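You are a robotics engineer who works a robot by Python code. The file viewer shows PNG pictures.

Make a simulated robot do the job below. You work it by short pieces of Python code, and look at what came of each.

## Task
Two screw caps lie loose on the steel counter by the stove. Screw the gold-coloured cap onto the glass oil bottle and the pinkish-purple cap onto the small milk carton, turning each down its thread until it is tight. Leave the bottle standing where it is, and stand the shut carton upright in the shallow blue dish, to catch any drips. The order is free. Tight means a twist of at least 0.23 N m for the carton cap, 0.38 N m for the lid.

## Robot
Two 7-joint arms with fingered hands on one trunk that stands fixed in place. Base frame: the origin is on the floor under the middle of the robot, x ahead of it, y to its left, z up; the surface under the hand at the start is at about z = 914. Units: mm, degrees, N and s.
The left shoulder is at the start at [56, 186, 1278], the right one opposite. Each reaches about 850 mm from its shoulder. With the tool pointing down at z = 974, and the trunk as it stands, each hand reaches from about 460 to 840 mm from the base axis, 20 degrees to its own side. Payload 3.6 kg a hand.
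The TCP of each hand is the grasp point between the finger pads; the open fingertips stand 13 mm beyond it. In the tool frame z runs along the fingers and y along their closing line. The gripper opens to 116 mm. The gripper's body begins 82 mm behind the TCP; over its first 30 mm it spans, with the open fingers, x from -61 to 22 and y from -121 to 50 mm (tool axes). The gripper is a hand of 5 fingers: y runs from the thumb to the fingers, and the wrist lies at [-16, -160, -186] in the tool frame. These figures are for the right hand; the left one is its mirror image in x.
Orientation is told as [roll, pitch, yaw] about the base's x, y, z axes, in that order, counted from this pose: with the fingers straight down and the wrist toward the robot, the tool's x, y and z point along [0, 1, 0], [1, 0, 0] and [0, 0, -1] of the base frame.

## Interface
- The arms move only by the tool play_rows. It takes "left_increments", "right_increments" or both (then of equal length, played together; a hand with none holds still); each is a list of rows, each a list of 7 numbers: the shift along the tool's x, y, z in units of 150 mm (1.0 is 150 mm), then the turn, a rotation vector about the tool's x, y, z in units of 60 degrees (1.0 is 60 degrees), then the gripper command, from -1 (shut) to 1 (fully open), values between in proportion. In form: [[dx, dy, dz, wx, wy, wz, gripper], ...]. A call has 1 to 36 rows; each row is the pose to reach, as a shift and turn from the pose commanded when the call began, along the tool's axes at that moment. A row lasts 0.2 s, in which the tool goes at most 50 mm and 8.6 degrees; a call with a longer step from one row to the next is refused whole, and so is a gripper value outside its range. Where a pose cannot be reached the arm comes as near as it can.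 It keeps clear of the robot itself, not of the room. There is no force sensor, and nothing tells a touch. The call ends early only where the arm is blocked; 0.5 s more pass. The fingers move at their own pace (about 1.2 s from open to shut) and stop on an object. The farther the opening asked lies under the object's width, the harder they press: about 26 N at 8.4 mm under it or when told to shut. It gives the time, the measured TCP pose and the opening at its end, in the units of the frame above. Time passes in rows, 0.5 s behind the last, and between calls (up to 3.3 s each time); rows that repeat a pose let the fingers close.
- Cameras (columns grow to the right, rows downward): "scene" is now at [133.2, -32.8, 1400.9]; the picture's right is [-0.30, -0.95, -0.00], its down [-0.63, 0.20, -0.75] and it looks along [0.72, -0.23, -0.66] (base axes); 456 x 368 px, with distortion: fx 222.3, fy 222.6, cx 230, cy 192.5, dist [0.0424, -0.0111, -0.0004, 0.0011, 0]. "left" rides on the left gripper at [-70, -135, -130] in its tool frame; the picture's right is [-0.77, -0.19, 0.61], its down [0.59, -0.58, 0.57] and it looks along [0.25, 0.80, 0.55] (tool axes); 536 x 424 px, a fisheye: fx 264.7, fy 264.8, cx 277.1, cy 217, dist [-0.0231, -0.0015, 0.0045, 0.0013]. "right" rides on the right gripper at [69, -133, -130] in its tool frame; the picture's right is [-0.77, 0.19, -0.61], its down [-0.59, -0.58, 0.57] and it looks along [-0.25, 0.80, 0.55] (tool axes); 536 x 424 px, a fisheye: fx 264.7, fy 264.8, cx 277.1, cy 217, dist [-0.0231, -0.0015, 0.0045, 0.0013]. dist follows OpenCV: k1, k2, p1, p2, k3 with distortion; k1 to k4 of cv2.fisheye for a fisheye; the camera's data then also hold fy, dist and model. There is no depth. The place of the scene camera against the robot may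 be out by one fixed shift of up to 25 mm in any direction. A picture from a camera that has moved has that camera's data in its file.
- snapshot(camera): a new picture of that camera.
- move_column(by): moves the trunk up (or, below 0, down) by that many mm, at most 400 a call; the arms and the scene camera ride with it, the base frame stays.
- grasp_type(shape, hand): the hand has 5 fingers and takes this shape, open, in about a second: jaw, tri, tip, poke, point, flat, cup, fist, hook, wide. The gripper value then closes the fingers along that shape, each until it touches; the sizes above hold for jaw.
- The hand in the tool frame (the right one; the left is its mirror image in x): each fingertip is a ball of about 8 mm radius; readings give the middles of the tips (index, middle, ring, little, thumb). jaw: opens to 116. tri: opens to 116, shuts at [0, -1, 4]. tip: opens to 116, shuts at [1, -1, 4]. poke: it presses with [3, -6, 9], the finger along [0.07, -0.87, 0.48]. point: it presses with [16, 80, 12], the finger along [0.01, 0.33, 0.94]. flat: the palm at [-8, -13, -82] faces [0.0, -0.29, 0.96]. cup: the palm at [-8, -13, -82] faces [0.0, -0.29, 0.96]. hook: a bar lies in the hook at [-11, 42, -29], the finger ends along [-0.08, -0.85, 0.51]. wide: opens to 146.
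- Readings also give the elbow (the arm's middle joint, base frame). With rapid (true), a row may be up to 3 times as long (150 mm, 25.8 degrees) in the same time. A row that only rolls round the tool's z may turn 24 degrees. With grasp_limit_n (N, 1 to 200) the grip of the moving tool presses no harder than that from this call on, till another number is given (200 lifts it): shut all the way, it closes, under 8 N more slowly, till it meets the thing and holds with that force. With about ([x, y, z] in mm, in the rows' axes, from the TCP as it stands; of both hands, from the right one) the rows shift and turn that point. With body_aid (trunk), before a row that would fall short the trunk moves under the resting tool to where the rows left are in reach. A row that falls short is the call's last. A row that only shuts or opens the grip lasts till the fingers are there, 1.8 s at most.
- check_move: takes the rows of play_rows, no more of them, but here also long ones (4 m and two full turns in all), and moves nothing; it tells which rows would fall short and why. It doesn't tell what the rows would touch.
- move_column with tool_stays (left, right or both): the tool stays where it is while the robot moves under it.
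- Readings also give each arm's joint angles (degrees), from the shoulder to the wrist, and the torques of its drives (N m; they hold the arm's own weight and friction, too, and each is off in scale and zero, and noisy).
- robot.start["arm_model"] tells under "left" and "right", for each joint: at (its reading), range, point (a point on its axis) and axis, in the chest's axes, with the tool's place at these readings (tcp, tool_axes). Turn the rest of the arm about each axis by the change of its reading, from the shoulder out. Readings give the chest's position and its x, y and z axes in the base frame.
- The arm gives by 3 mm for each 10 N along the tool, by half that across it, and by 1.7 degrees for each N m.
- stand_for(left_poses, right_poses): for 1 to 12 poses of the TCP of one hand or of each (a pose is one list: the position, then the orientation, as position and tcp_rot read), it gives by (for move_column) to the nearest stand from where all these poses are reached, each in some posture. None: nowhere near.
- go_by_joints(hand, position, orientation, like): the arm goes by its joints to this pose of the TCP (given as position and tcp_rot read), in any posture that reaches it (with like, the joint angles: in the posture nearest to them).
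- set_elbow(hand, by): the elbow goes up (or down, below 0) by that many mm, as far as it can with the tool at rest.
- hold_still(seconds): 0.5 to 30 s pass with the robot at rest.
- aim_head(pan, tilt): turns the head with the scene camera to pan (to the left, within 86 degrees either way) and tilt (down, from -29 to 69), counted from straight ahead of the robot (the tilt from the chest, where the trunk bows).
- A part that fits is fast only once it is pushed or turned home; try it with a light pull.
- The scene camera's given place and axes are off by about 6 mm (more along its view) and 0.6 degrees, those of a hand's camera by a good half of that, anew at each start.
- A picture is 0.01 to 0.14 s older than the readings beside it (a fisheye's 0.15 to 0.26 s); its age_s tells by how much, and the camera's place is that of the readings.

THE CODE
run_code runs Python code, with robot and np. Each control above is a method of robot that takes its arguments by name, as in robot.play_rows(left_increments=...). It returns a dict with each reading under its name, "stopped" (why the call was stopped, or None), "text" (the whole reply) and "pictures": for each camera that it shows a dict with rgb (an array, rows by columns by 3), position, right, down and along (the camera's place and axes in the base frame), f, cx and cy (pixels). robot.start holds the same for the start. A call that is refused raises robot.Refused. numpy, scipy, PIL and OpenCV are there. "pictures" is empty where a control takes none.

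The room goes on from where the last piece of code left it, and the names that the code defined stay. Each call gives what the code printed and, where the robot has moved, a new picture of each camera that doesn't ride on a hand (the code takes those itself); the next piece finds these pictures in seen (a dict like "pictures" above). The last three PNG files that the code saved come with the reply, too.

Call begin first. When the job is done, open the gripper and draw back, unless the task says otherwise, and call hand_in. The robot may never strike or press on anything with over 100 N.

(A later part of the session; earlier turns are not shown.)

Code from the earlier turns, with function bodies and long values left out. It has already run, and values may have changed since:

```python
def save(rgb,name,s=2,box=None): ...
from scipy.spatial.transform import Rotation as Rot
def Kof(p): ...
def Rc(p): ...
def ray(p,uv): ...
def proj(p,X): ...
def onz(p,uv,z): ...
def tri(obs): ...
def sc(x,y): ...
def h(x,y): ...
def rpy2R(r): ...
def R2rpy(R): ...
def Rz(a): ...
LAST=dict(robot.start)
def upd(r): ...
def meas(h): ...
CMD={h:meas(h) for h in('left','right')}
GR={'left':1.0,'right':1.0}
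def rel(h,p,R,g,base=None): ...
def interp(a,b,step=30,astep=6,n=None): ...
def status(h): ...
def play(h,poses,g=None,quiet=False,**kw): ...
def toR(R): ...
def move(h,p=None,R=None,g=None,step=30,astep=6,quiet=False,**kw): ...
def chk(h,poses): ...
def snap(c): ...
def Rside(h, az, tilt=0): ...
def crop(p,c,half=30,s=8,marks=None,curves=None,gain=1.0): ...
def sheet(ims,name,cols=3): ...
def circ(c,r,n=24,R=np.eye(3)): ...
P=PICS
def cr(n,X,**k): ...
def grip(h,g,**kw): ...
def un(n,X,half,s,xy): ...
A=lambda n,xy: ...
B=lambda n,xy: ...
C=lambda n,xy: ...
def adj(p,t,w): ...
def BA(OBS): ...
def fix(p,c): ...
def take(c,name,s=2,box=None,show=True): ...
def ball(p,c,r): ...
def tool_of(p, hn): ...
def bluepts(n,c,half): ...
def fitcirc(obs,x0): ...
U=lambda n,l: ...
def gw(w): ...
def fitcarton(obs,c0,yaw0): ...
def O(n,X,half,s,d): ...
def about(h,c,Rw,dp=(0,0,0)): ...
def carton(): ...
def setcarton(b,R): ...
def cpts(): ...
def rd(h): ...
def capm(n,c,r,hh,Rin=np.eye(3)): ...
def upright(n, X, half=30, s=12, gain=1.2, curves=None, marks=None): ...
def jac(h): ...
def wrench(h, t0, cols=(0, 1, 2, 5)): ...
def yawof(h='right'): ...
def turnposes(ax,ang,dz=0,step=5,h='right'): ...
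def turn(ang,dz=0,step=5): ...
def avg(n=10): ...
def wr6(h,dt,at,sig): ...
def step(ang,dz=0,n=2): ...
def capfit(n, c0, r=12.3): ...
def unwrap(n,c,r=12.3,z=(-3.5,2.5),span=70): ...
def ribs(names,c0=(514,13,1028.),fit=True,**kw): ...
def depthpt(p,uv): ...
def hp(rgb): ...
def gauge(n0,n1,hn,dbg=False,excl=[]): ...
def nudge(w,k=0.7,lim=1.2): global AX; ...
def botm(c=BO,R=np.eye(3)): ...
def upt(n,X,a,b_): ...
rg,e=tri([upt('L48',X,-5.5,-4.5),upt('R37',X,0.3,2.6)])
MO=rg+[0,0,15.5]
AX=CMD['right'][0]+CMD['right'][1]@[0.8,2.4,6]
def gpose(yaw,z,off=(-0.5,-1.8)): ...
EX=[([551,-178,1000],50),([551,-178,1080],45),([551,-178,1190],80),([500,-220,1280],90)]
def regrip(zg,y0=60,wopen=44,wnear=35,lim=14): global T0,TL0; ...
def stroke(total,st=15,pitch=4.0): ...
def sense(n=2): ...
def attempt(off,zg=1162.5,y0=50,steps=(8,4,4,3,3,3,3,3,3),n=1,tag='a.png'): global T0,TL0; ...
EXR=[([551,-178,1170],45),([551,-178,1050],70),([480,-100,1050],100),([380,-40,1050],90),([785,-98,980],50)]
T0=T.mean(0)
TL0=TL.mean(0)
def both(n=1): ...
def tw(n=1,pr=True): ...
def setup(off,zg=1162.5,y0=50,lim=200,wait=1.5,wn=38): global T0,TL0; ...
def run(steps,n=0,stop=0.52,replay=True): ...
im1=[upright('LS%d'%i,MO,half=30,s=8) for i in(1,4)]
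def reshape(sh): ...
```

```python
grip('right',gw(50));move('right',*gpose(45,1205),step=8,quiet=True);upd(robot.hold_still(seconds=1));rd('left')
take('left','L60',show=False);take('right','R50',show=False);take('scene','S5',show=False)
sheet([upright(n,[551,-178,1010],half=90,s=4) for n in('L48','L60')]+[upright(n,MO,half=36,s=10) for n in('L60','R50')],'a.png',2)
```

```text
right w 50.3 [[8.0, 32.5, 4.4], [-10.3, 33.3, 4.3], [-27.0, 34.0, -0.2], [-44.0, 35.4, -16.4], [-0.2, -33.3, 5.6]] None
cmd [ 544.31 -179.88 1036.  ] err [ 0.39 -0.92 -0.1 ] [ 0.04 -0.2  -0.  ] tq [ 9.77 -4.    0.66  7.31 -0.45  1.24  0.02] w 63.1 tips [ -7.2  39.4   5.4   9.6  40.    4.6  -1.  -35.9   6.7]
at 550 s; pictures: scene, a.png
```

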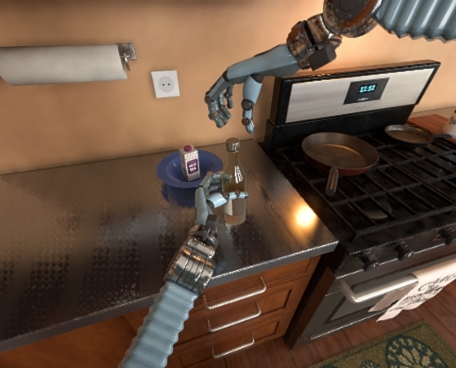

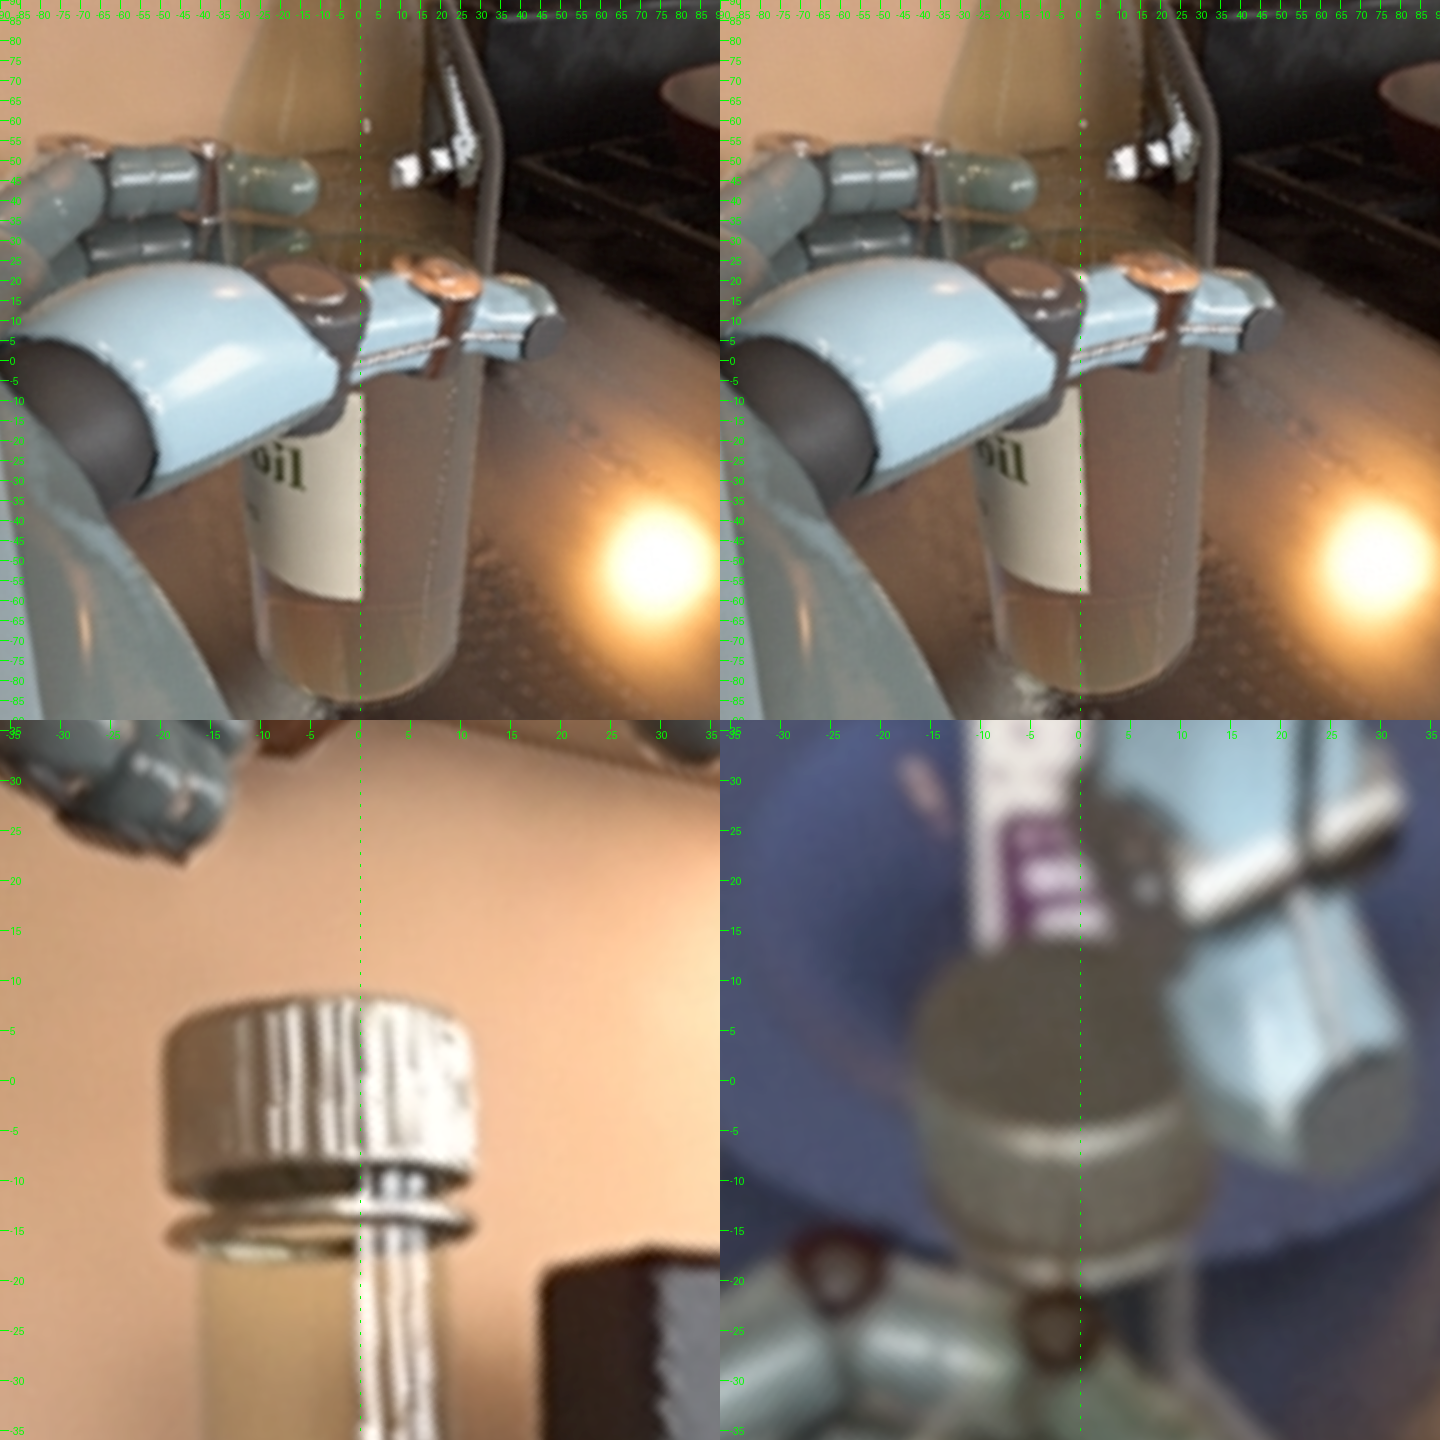

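```python
grip('left',gw(68));upd(robot.hold_still(seconds=1));grip('left',gw(80));upd(robot.hold_still(seconds=1.5))
take('left','L61',show=False);take('right','R51',show=False)
sheet([upright(n,[551,-178,1010],half=90,s=4) for n in('L48','L61')]+[upright(n,MO,half=36,s=10) for n in('L61','R51')],'a.png',2)
reshape_ok=upd(robot.grasp_type(shape='tri',hand='right'));GR['right']=1.0;grip('right',gw(20))
for rep in range(2):
    move('right',*gpose(53,1205),quiet=True)
    for i,y in enumerate((50,44,40,36)):
        move('right',*gpose(y,1205),astep=4,quiet=True);upd(robot.hold_still(seconds=0.7));take('right','F%d_%d'%(rep,i),show=False)
for i in range(4): print(gauge('F0_%d'%i,'F1_%d'%i,'right',excl=EXR,dbg=i==0))
```

```text
left w 67.5 [[-7.9, 42.2, 5.1], [10.2, 41.5, 5.5], [29.0, 43.0, 0.5], [43.7, 38.8, -16.7], [0.0, -39.0, 6.3]] None
left w 80.2 [[-7.8, 48.4, 4.9], [9.9, 47.0, 5.1], [28.1, 48.3, 0.2], [43.2, 50.7, -16.3], [0.8, -48.4, 5.2]] None
right w 15.1 [[10.3, 17.5, 5.5], [-9.6, 17.6, 4.9], [-26.1, -26.4, -51.4], [-37.5, -29.0, -59.8], [0.5, -18.2, 3.9]] None
(array([ 0.03,  0.18,  0.9 , -0.18, -0.01,  0.06]), 38, 97)
(array([ 0.49,  0.79,  0.88, -0.22, -0.04,  0.01]), 56, 142)
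(array([-0.09, -0.85,  0.1 ,  0.09, -0.24,  0.11]), 76, 151)
(array([ 0.07, -0.55, -0.99,  0.16,  0.  ,  0.04]), 69, 155)
at 571 s; pictures: scene, a.png, g.png
```

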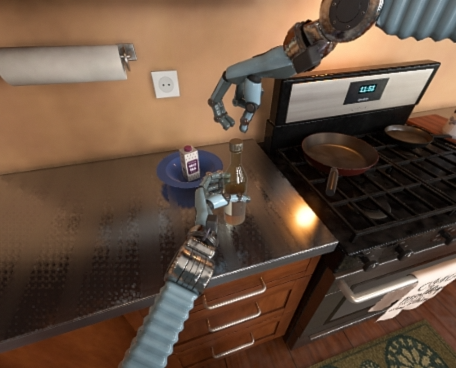

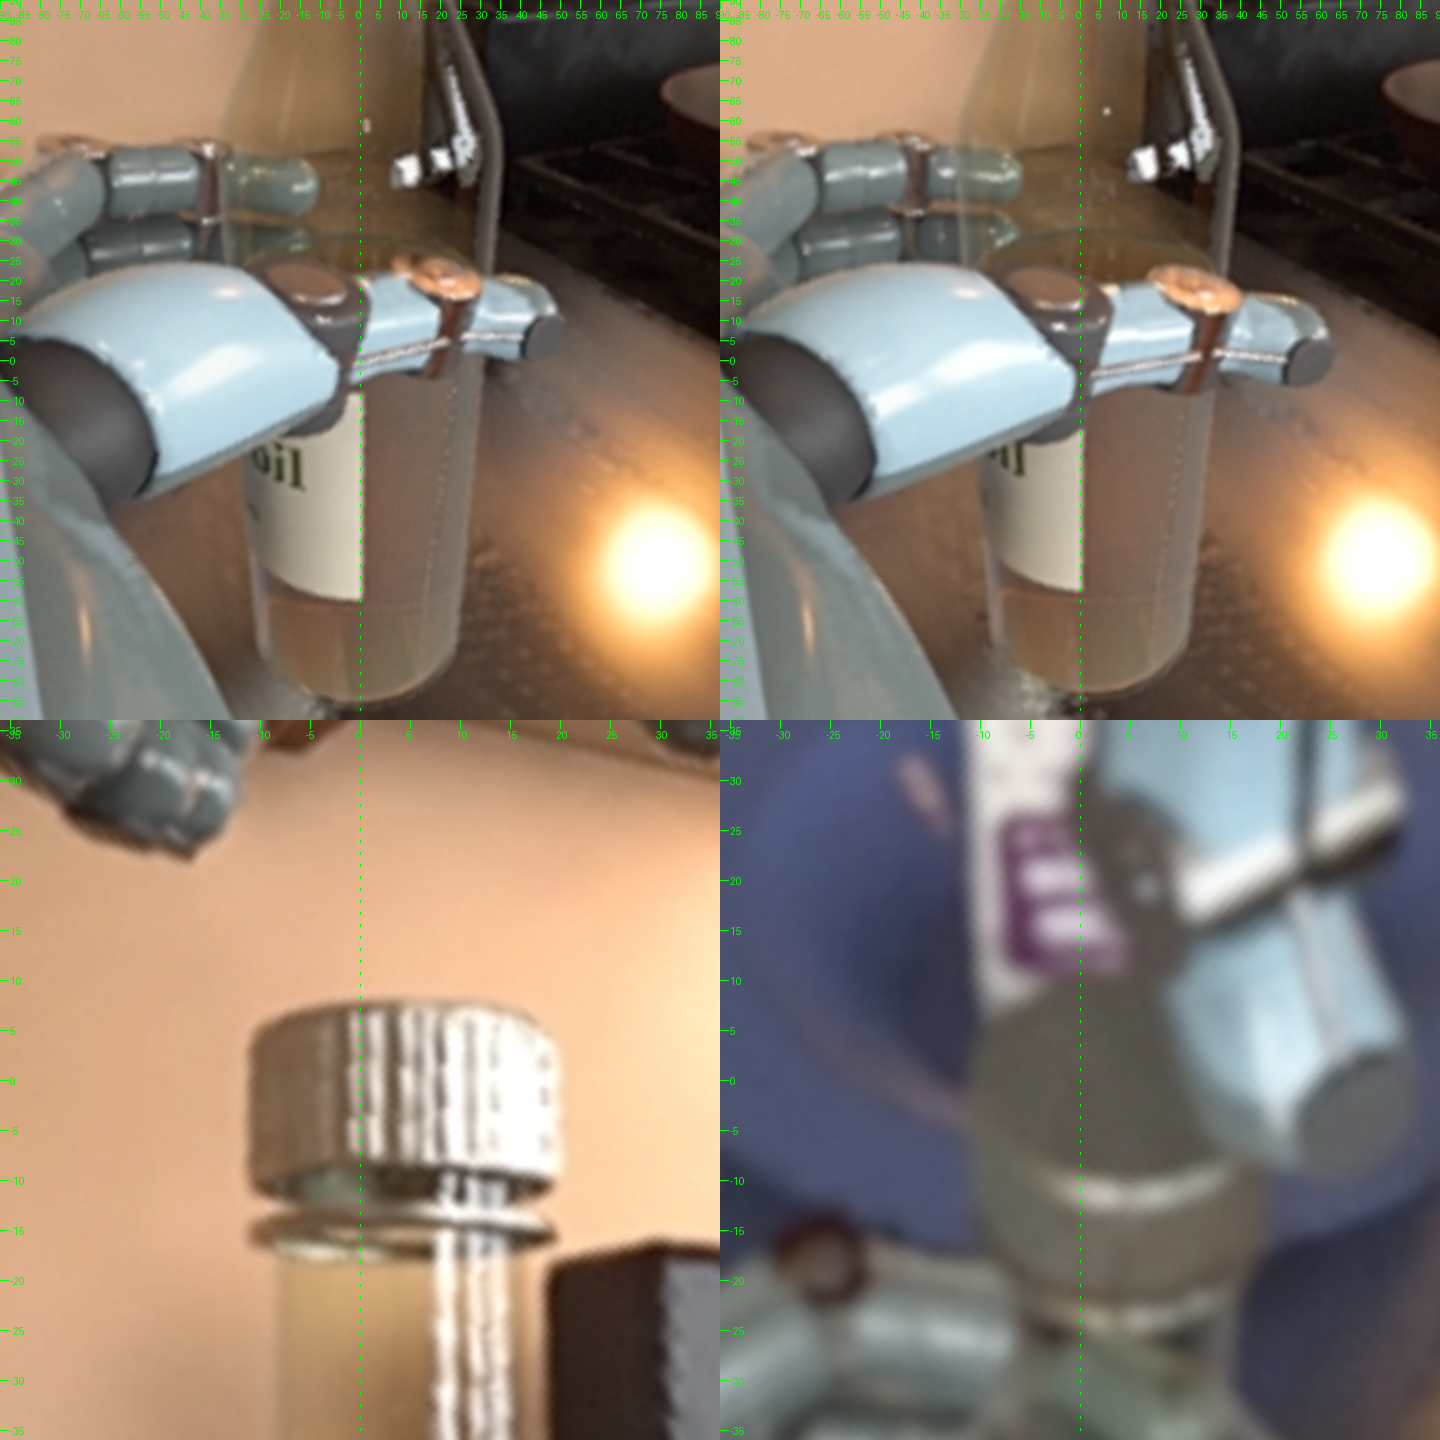

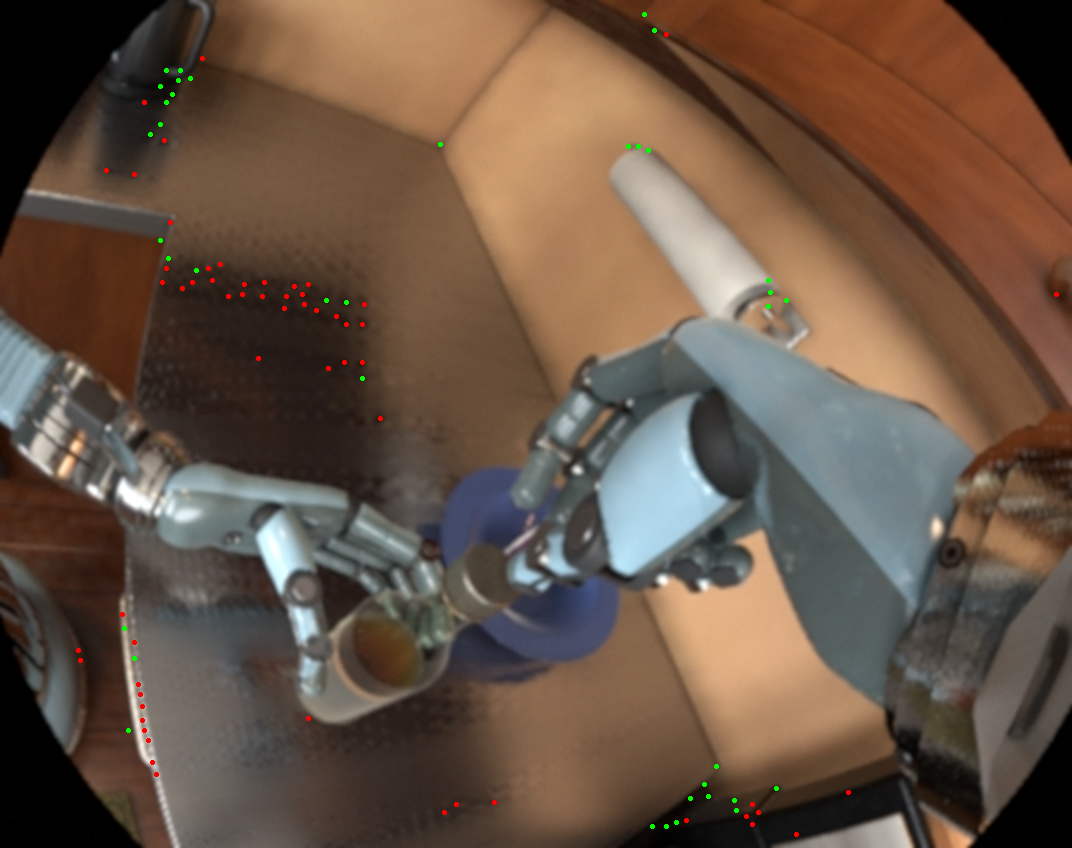

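```python
rg2,e=tri([upt('L61',MO,4.3,-15.5),upt('R51',MO,4.4,-15.3)]);print(rg2,e,rg)
move('left',CMD['left'][0]+[-1.5,-4,0],step=2,quiet=True)
grip('left',gw(72));grip('left',gw(67));grip('left',-1,grasp_limit_n=200);upd(robot.hold_still(seconds=1.5));rd('left')
move('right',*gpose(45,1205),g=gw(50),quiet=True);upd(robot.hold_still(seconds=1))
take('left','L62',show=False);take('right','R52',show=False)
sheet([upright(n,[551,-178,1010],half=90,s=4) for n in('L61','L62')]+[upright(n,MO,half=36,s=10) for n in('L62','R52')],'a.png',2)
```

```text
[ 547.86 -182.45 1145.36] [1.7, 1.7] [ 550.98 -177.63 1146.38]
left w 73.3 [[-8.3, 43.3, 5.2], [10.2, 43.6, 4.6], [28.3, 44.7, -0.4], [43.6, 46.7, -17.0], [-0.5, -44.6, 5.1]] None
left w 66.1 [[-8.5, 40.1, 4.7], [9.9, 40.5, 4.8], [27.3, 41.5, -0.5], [43.8, 37.9, -16.1], [0.2, -41.1, 4.7]] None
left w 63.4 [[-8.8, 38.9, 4.8], [9.9, 40.5, 4.8], [27.6, 41.7, -1.2], [43.6, 38.4, -16.4], [0.4, -37.4, 6.3]] None
cmd [ 542.81 -183.88 1036.  ] err [-0.71 -0.22  0.6 ] [ 0.04 -0.2  -0.1 ] tq [10.76 -4.34  0.71  7.97 -0.53  1.63  0.05] w 63.4 tips [ -8.8  38.9   4.8   9.9  40.5   4.8   0.4 -37.4   6.3]
at 578 s; pictures: scene, a.png
```

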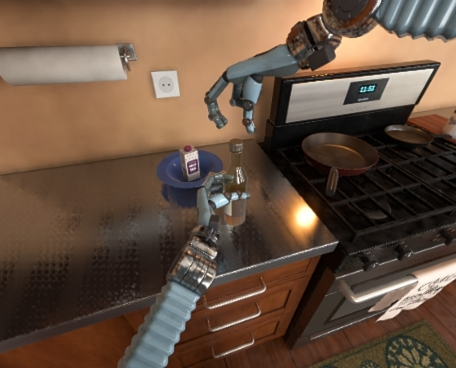

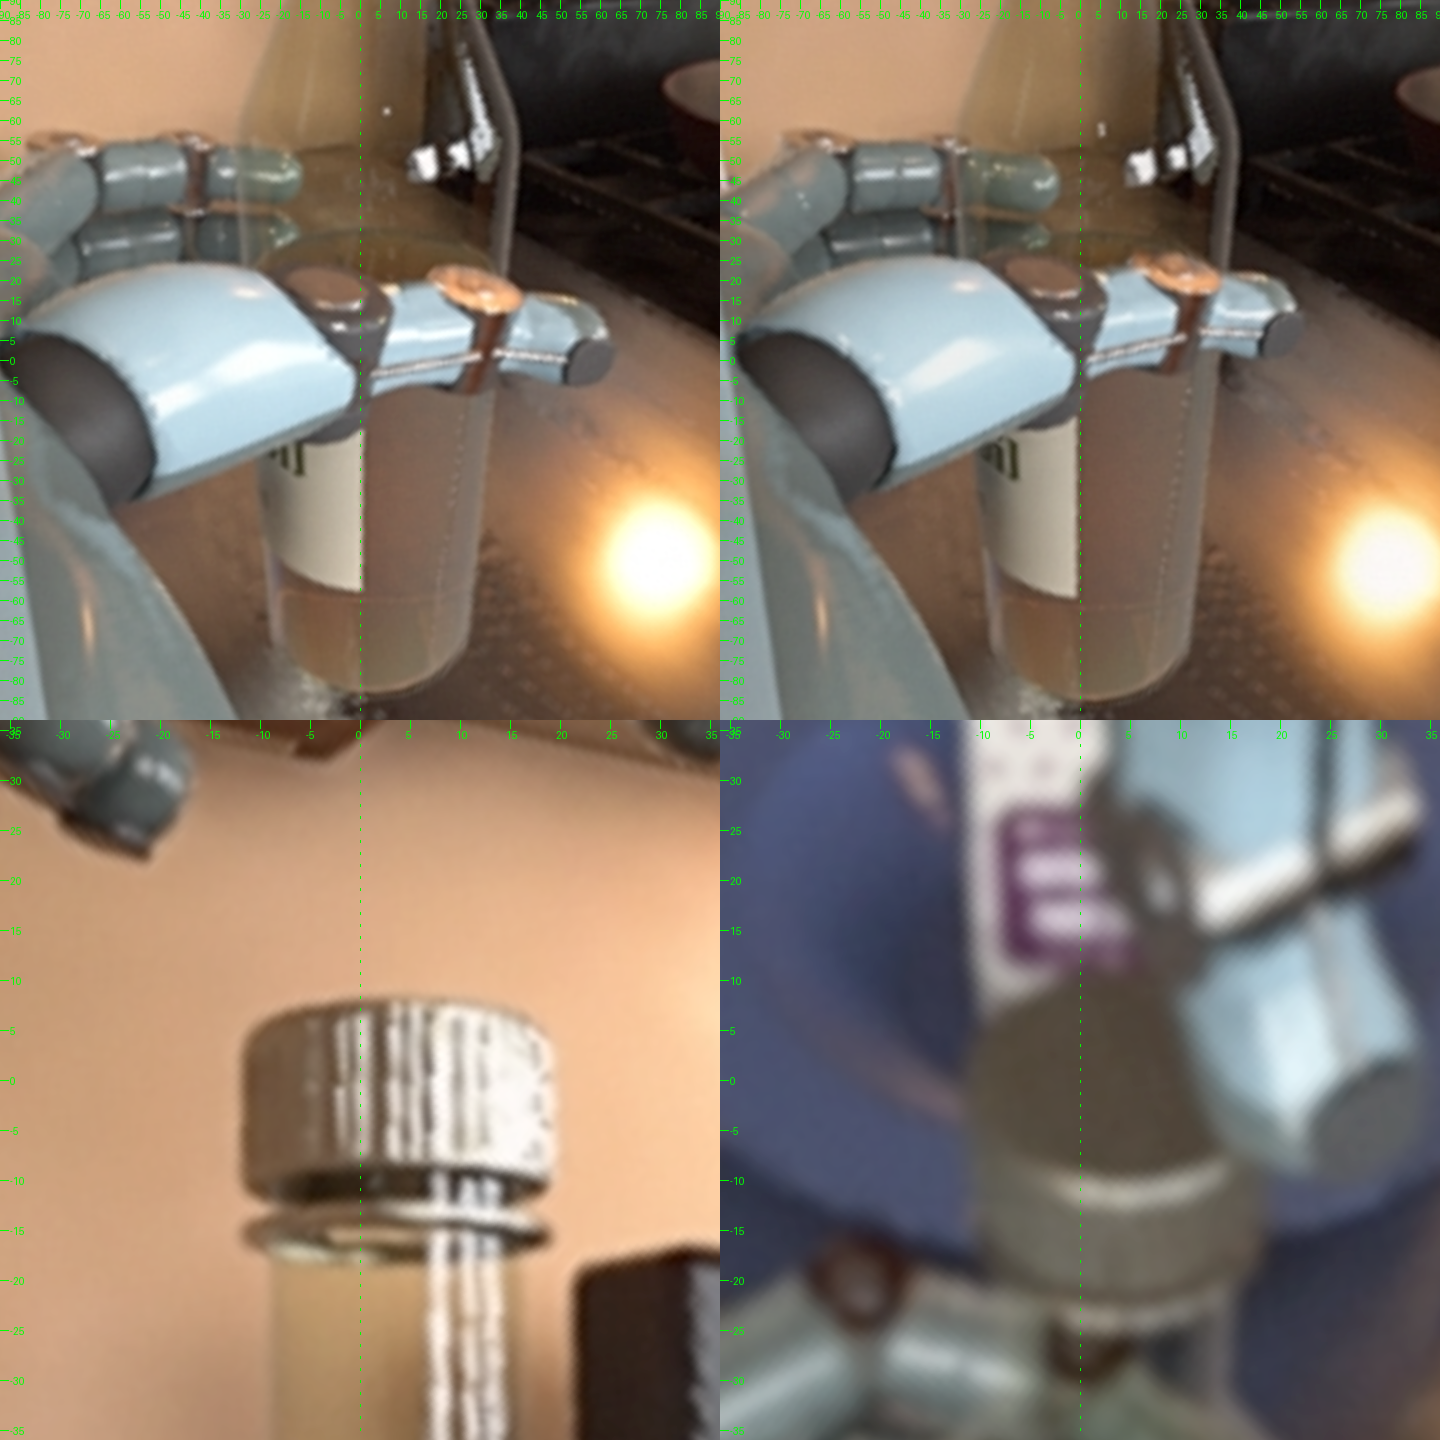

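```python
AX=np.array([548.9,-182.7,1160.]);MO=MO+[-2.2,-3.6,0]
EX=[([549,-182,1000],50),([549,-182,1080],45),([549,-182,1190],80),([500,-220,1280],90)]
def run2(steps,stop=0.52,k=0.35):
    global AX
    out=[]
    for s_ in steps:
        play('right',turnposes(AX,-s_,0,4),quiet=True);t,w=tw(1);out.append(t);tp=np.array(LAST['right_fingertips']);P['LS%d'%len(out)]=P['G1']
        if min(tp[0][1],tp[1][1])<13 or t>stop or np.hypot(*w[:2])>7: break
        dl=tp[0][1]-tp[1][1]
        if abs(dl)>2 and k:
            d=CMD['right'][1][:,0]*np.clip(k*dl,-1.2,1.2);AX=AX+d;move('right',CMD['right'][0]+d,quiet=True)
    print('peak %.2f'%max(out));return out
AX0=AX.copy()
move('right',*gpose(50,1175),step=8,quiet=True)
setup((-1.8,-2.0),zg=1165.5);o=run2([6,4,4,4,3,3,3,3,3,3,3,3]);AX=AX0.copy()
sheet([upright('LS%d'%i,MO,half=30,s=8) for i in(1,3,len(o))],'a.png',3)
```

```text
right w 46.7 [[10.2, 29.7, 4.4], [-9.8, 29.8, 6.0], [-25.0, -27.5, -50.4], [-37.5, -29.0, -59.8], [-0.1, -31.3, 5.9]] None
right w 37.9 [[10.2, 27.8, 4.5], [-10.6, 27.3, 4.2], [-25.0, -27.5, -50.4], [-37.5, -29.0, -59.8], [-0.2, -26.2, 3.6]] None
right w 24.4 [[9.7, 20.3, 4.2], [-9.1, 20.4, 3.7], [-25.1, -27.3, -57.6], [-36.8, -28.2, -66.3], [0.4, -18.4, 3.5]] None
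yaw 50 twist 0.00 F [ 0.15  0.22 -0.09] L [ 0.02  0.03  0.01  0.01  0.01 -0.  ] Ryaw -0.2 j7 0.22 w 24.2 [  9.   20.7   4.7  -9.8  20.4   4.2   0.5 -17.1   4.1] ring -64.8
yaw 44 twist 0.12 F [ 0.01  0.09 -0.61] L [ 0.05 -0.    0.04  0.01 -0.01 -0.21] Ryaw 0.4 j7 0.28 w 16.1 [  9.8  19.4   5.1  -9.9  20.2   4.9  -1.8 -18.5   3.9] ring -64.8
yaw 40 twist 0.24 F [ 0.36  0.21 -1.38] L [-0.02  0.08  0.14 -0.    0.02 -0.4 ] Ryaw 0.4 j7 0.39 w 16.3 [ 10.4  20.1   3.3  -8.6  20.    4.2  -1.7 -18.2   5.1] ring -64.8
yaw 36 twist 0.26 F [ 0.02  1.32 -1.68] L [ 0.08 -0.12  0.3   0.04  0.09 -0.46] Ryaw 0.5 j7 0.36 w 16.2 [ 10.5  19.1   3.8  -8.6  20.    4.2  -0.6 -17.3   4.7] ring -64.8
yaw 32 twist 0.35 F [ 0.55  0.82 -1.51] L [ 0.07 -0.09  0.03  0.03  0.04 -0.6 ] Ryaw 0.8 j7 0.47 w 16.3 [ 10.5  19.1   3.8  -8.6  20.    4.2   0.3 -17.8   5.4] ring -64.8
yaw 29 twist 0.19 F [-0.31  0.91 -1.83] L [ 0.5  -0.44  0.28  0.07  0.1  -0.38] Ryaw 0.5 j7 0.31 w 16.3 [ 10.5  19.1   3.8  -8.7  21.4   4.4   2.4 -18.7   5.2] ring -64.8
yaw 26 twist 0.14 F [-1.    2.19 -1.63] L [ 0.59 -1.09  0.42  0.1   0.16 -0.37] Ryaw 0.3 j7 0.23 w 15.2 [  9.4  17.4   5.2  -8.7  21.4   4.4   0.9 -17.2   5.3] ring -64.8
yaw 23 twist 0.15 F [-1.85  3.29 -1.5 ] L [ 0.94 -1.2   0.71  0.12  0.32 -0.4 ] Ryaw 0.6 j7 0.20 w 16.0 [  9.4  17.4   5.2  -8.7  21.4   4.4   0.2 -18.2   5. ] ring -64.8
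yaw 20 twist 0.19 F [-1.25  3.83 -2.13] L [ 0.98 -1.27  0.85  0.13  0.36 -0.47] Ryaw 0.5 j7 0.21 w 15.7 [ 10.2  17.9   5.  -10.8  21.8   5.2  -1.2 -17.2   5. ] ring -64.8
yaw 17 twist 0.24 F [-1.44  4.26 -2.12] L [ 0.95 -1.42  1.24  0.12  0.44 -0.58] Ryaw 0.3 j7 0.25 w 15.8 [ 10.2  17.9   5.  -10.8  21.8   5.2  -1.2 -17.2   5. ] ring -64.8
yaw 14 twist 0.31 F [-0.77  4.68 -2.47] L [ 0.53 -1.79  1.62  0.13  0.45 -0.75] Ryaw 0.6 j7 0.26 w 15.8 [ 10.2  17.9   5.   -8.5  23.    5.2  -1.2 -17.2   5. ] ring -64.8
yaw 11 twist 0.18 F [-1.72  5.44 -2.38] L [ 0.92 -2.22  1.71  0.28  0.55 -0.56] Ryaw 0.8 j7 0.16 w 15.9 [  9.3  15.7   4.4 -11.6  22.    5.    2.9 -16.2   4.4] ring -64.8
yaw 8 twist 0.13 F [-2.44  6.28 -2.67] L [ 0.78 -2.62  1.7   0.36  0.58 -0.54] Ryaw 0.4 j7 0.15 w 21.7 [  9.2  16.4   4.6 -11.6  22.    5.   -0.2 -16.    4.5] ring -64.8
peak 0.35
at 605 s; pictures: scene, a.png
```

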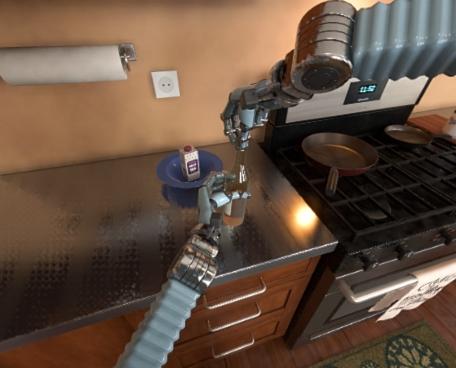

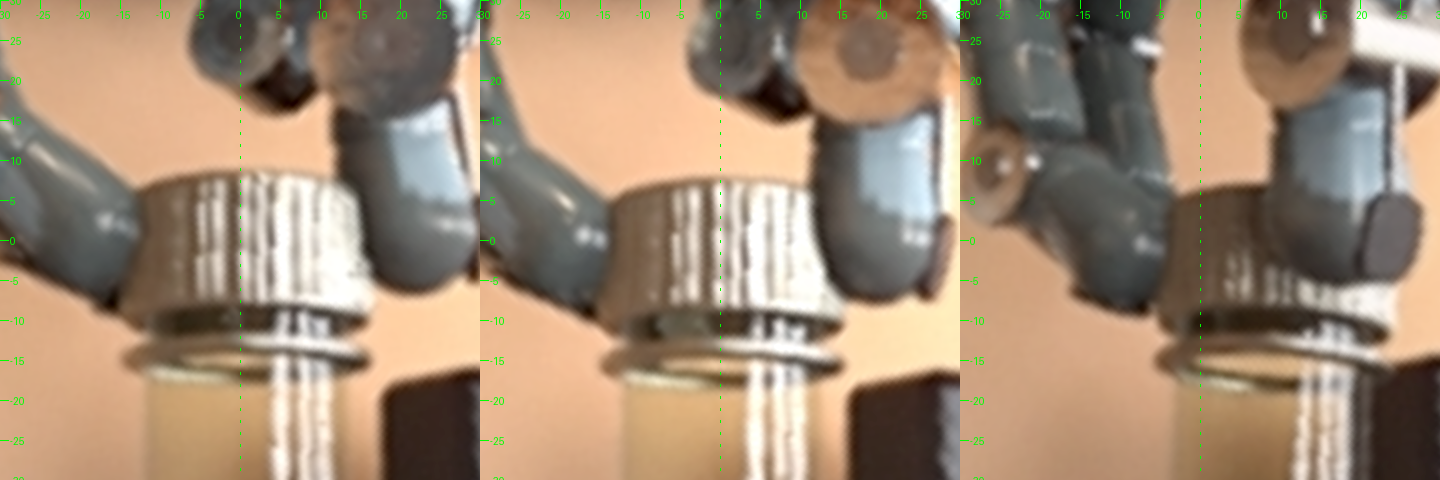

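```python
grip('right',gw(36));grip('right',gw(52));move('right',*gpose(45,1205),step=8,quiet=True);upd(robot.hold_still(seconds=1))
take('left','L63',show=False)
grip('left',gw(67));upd(robot.hold_still(seconds=1));grip('left',gw(74));upd(robot.hold_still(seconds=1.5))
take('left','L64',show=False);take('right','R53',show=False)
sheet([upright(n,[549,-182,1010],half=90,s=4) for n in('L63','L64')]+[upright(n,MO,half=36,s=10) for n in('L64','R53')],'a.png',2)
```

```text
right w 35.1 [[8.8, 26.1, 5.0], [-8.7, 26.5, 4.9], [-25.8, -26.2, -50.5], [-36.8, -28.5, -60.7], [-0.6, -26.0, 4.6]] None
right w 51.6 [[9.5, 33.8, 5.3], [-9.1, 34.0, 5.0], [-25.8, -26.2, -50.5], [-36.8, -28.5, -60.7], [0.1, -33.4, 4.7]] None
left w 67.5 [[-8.5, 40.3, 5.0], [9.5, 42.0, 5.0], [27.0, 42.4, -0.1], [43.3, 38.2, -15.9], [-0.2, -38.3, 6.4]] None
left w 75.5 [[-8.6, 45.0, 5.1], [9.0, 44.9, 5.4], [27.1, 44.8, 0.2], [43.0, 47.4, -17.0], [0.0, -45.0, 4.8]] None
at 614 s; pictures: scene, a.png
```

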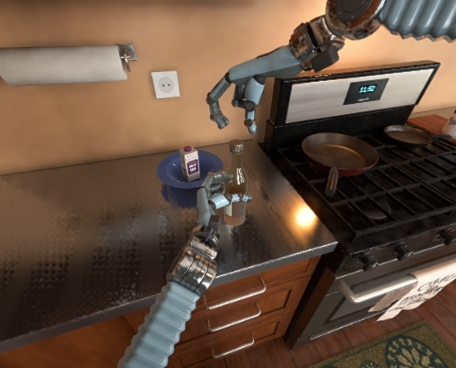

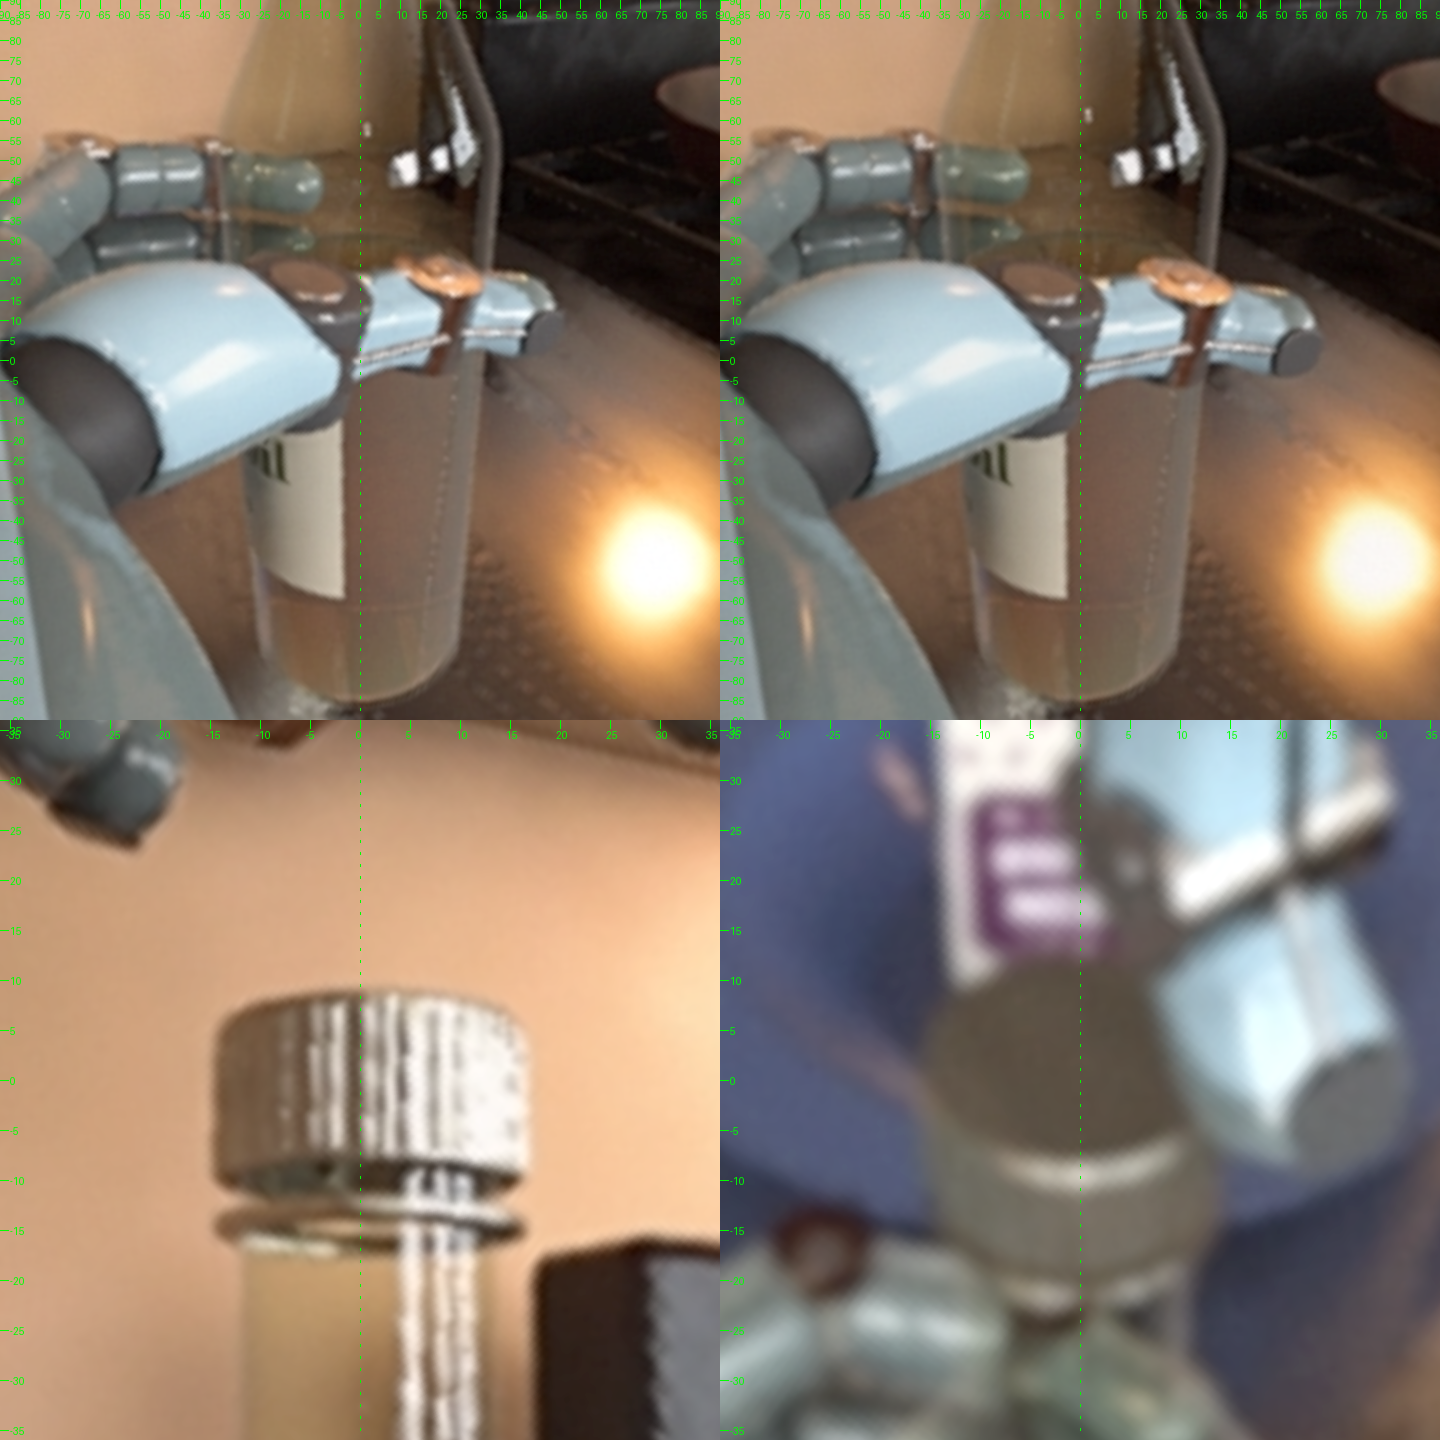

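```python
grip('left',gw(67));grip('left',-1);upd(robot.hold_still(seconds=1.0))
AX=np.array([548.2,-182.9,1160.]);AX0=AX.copy()
grip('right',gw(15));off=(-0.8,-1.8)
move('right',*gpose(45,1184,off),step=6,quiet=True)
T,TL=avg(4);T0=T.mean(0);TL0=TL.mean(0);take('left','G0',show=False)
def rf(n=2):
    T,TL=avg(n);LAST['right_joint torques']=T.mean(0);LAST['left_joint torques']=TL.mean(0);return wrench('right',T0,cols=(0,1,2))
ims=[upright('G0',MO+[0,0,8],half=30,s=8)]
for z in(1180,1178,1176,1174,1172,1170):
    move('right',*gpose(45,z,off),step=2,quiet=True);f=rf();print(z,meas('right')[0],'RF',f);tw(0)
    if z in(1176,1170): ims.append(upright('G1',MO+[0,0,8],half=30,s=8))
    if f[2]<-25 or np.hypot(*f[:2])>7: break
ims.append(upright('G1',MO+[0,0,8],half=30,s=8));sheet(ims,'a.png',2)
```

```text
left w 66.8 [[-8.1, 41.7, 4.4], [9.8, 42.6, 4.2], [28.0, 41.7, -0.7], [43.7, 41.7, -17.0], [-0.9, -41.3, 5.0]] None
left w 63.1 [[-7.8, 39.4, 5.5], [10.4, 40.5, 5.3], [27.4, 40.8, 0.5], [43.4, 37.6, -17.1], [-0.3, -35.6, 6.3]] None
right w 14.2 [[9.2, 15.4, 5.0], [-8.8, 15.1, 3.6], [-25.8, -26.2, -50.5], [-36.1, -29.4, -60.2], [0.0, -15.8, 3.9]] None
1180 [ 546.5 -184.  1181.7] RF [-0.19 -0.2   0.1 ]
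yaw 45 twist -0.01 F [-0.08 -0.27  0.16] L [ 0.01 -0.06  0.03 -0.    0.    0.  ] Ryaw 0.0 j7 0.18 w 14.2 [  9.2  15.4   5.   -8.8  15.1   3.6   0.  -15.8   3.9] ring -50.5
1178 [ 545.9 -185.6 1179.3] RF [-0.26 -0.33 -1.07]
yaw 45 twist -0.00 F [ 0.04 -0.28  0.4 ] L [-0.03 -0.04  0.01 -0.   -0.02  0.  ] Ryaw -0.0 j7 0.17 w 14.2 [  9.2  15.4   5.   -8.8  15.1   3.6   0.  -15.8   3.9] ring -50.5
1176 [ 547.2 -184.6 1178.5] RF [-0.15 -0.75 -3.67]
yaw 45 twist -0.01 F [-0.42 -0.61  0.64] L [ 0.02  0.01 -0.05 -0.02 -0.04  0.02] Ryaw -0.1 j7 0.08 w 14.8 [  9.3  14.5   4.3  -8.8  15.1   3.6   0.  -15.8   3.9] ring -50.5
1174 [ 547.3 -184.3 1178.6] RF [ 0.69 -0.78 -7.06]
yaw 45 twist 0.00 F [-1.28 -0.89  1.15] L [-0.17  0.04  0.07 -0.01 -0.04 -0.  ] Ryaw 0.0 j7 0.03 w 14.1 [  7.9  14.7   4.1  -8.8  15.1   3.6   0.  -15.8   3.9] ring -50.5
1172 [ 547.8 -183.2 1178.4] RF [  0.92  -0.44 -10.29]
yaw 45 twist 0.02 F [-2.92 -0.86  1.92] L [-0.03  0.2  -0.12 -0.05 -0.01 -0.  ] Ryaw -0.1 j7 -0.02 w 14.4 [  9.5  14.7   3.8  -8.8  15.1   3.6   0.  -15.8   3.9] ring -50.5
1170 [ 547.8 -183.4 1178.6] RF [  1.53  -1.17 -14.15]
yaw 45 twist 0.02 F [-4.64  0.18  2.69] L [-0.06  0.09 -0.05 -0.02  0.02 -0.02] Ryaw 0.0 j7 -0.12 w 13.8 [  9.2  14.5   4.8  -8.8  15.1   3.6   0.  -15.8   3.9] ring -50.5
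at 632 s; pictures: scene, a.png
```

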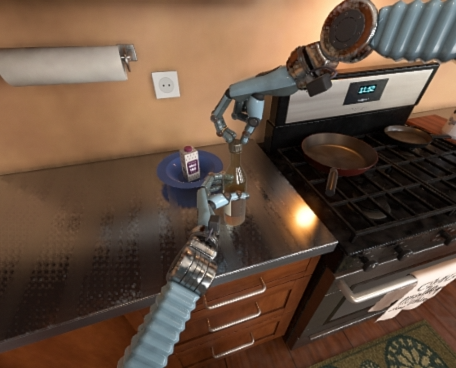

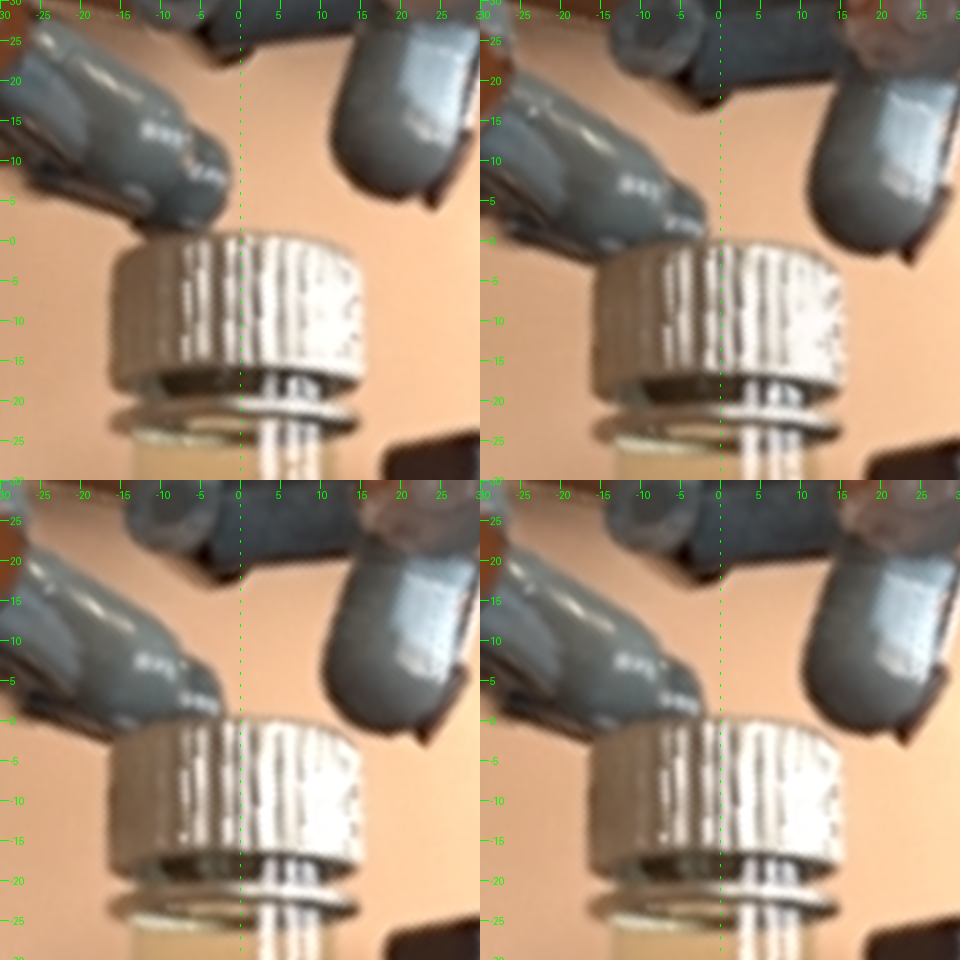

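```python
move('right',*gpose(45,1184,off),step=3,quiet=True);grip('right',gw(20));off=(-0.8,-0.3)
move('right',*gpose(45,1181,off),step=3,quiet=True)
T,TL=avg(4);T0=T.mean(0);TL0=TL.mean(0);take('left','G0',show=False)
ims=[upright('G0',MO+[0,0,8],half=30,s=8)]
for z in(1177,1175,1172,1169,1166,1163,1160):
    move('right',*gpose(45,z,off),step=2,quiet=True);f=rf();print(z,meas('right')[0],'RF',f);tw(0)
    if z in(1175,1169): ims.append(upright('G1',MO+[0,0,8],half=30,s=8))
    if f[2]<-30 or np.hypot(*f[:2])>7: break
ims.append(upright('G1',MO+[0,0,8],half=30,s=8));sheet(ims,'a.png',2)
```

```text
right w 16.8 [[9.6, 17.4, 5.6], [-8.8, 17.4, 5.4], [-25.8, -26.2, -50.5], [-36.1, -29.4, -60.2], [-0.2, -17.4, 4.2]] None
1177 [ 547.6 -183.2 1179. ] RF [ 0.45 -0.7  -2.94]
yaw 45 twist 0.01 F [-0.37  0.16  0.07] L [-0.15  0.06  0.03  0.02 -0.02 -0.01] Ryaw 0.0 j7 0.10 w 16.6 [ 10.1  17.3   4.2  -9.   18.1   3.8   1.  -18.8   4. ] ring -50.5
1175 [ 547.9 -183.1 1179. ] RF [ 0.71 -1.31 -6.46]
yaw 45 twist 0.01 F [-0.77 -0.14  0.92] L [ 0.09  0.19 -0.08  0.    0.07  0.01] Ryaw 0.0 j7 0.01 w 16.8 [  8.9  17.    5.2  -9.   18.1   3.8   0.4 -17.1   4.3] ring -50.5
1172 [ 547.7 -182.3 1178. ] RF [ 0.93 -0.78 -9.38]
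yaw 45 twist 0.03 F [-3.61  0.61  2.21] L [ 0.04  0.24  0.06  0.02  0.17 -0.02] Ryaw 0.0 j7 0.04 w 16.4 [  9.   18.4   3.5  -9.   18.1   3.8  -0.4 -19.7   4.4] ring -50.5
1169 [ 548.4 -181.6 1178.7] RF [  1.26  -0.84 -14.55]
yaw 45 twist 0.05 F [-6.13  1.24  2.97] L [-0.14  0.71 -0.3   0.04  0.05 -0.01] Ryaw -0.0 j7 -0.07 w 16.6 [ 10.1  17.3   3.7  -9.   18.1   3.8   0.  -19.9   4.2] ring -50.5
1166 [ 548.4 -181.8 1178.6] RF [  1.84  -1.15 -18.82]
yaw 45 twist 0.07 F [-5.6   0.6   2.89] L [-0.23  0.75 -0.27  0.05  0.06 -0.03] Ryaw -0.1 j7 -0.12 w 16.9 [  8.7  17.6   4.   -9.   18.1   3.8  -0.3 -18.5   4.9] ring -50.5
1163 [ 548.4 -181.6 1178.7] RF [  1.66  -1.72 -23.29]
yaw 45 twist 0.09 F [-5.87  0.43  3.25] L [-0.47  1.06 -0.25  0.06  0.04 -0.02] Ryaw -0.1 j7 -0.21 w 16.6 [ 10.7  17.4   4.1  -9.   18.1   3.8   1.  -18.8   3.9] ring -50.5
1160 [ 548.5 -180.2 1178.4] RF [  2.83  -2.07 -28.42]
yaw 45 twist 0.09 F [-8.12  1.29  3.56] L [-0.3   1.11 -0.33  0.07  0.07 -0.02] Ryaw 0.0 j7 -0.31 w 16.6 [  9.5  17.8   4.5  -9.   18.1   3.8   1.  -18.8   3.9] ring -50.5
at 649 s; pictures: scene, a.png
```

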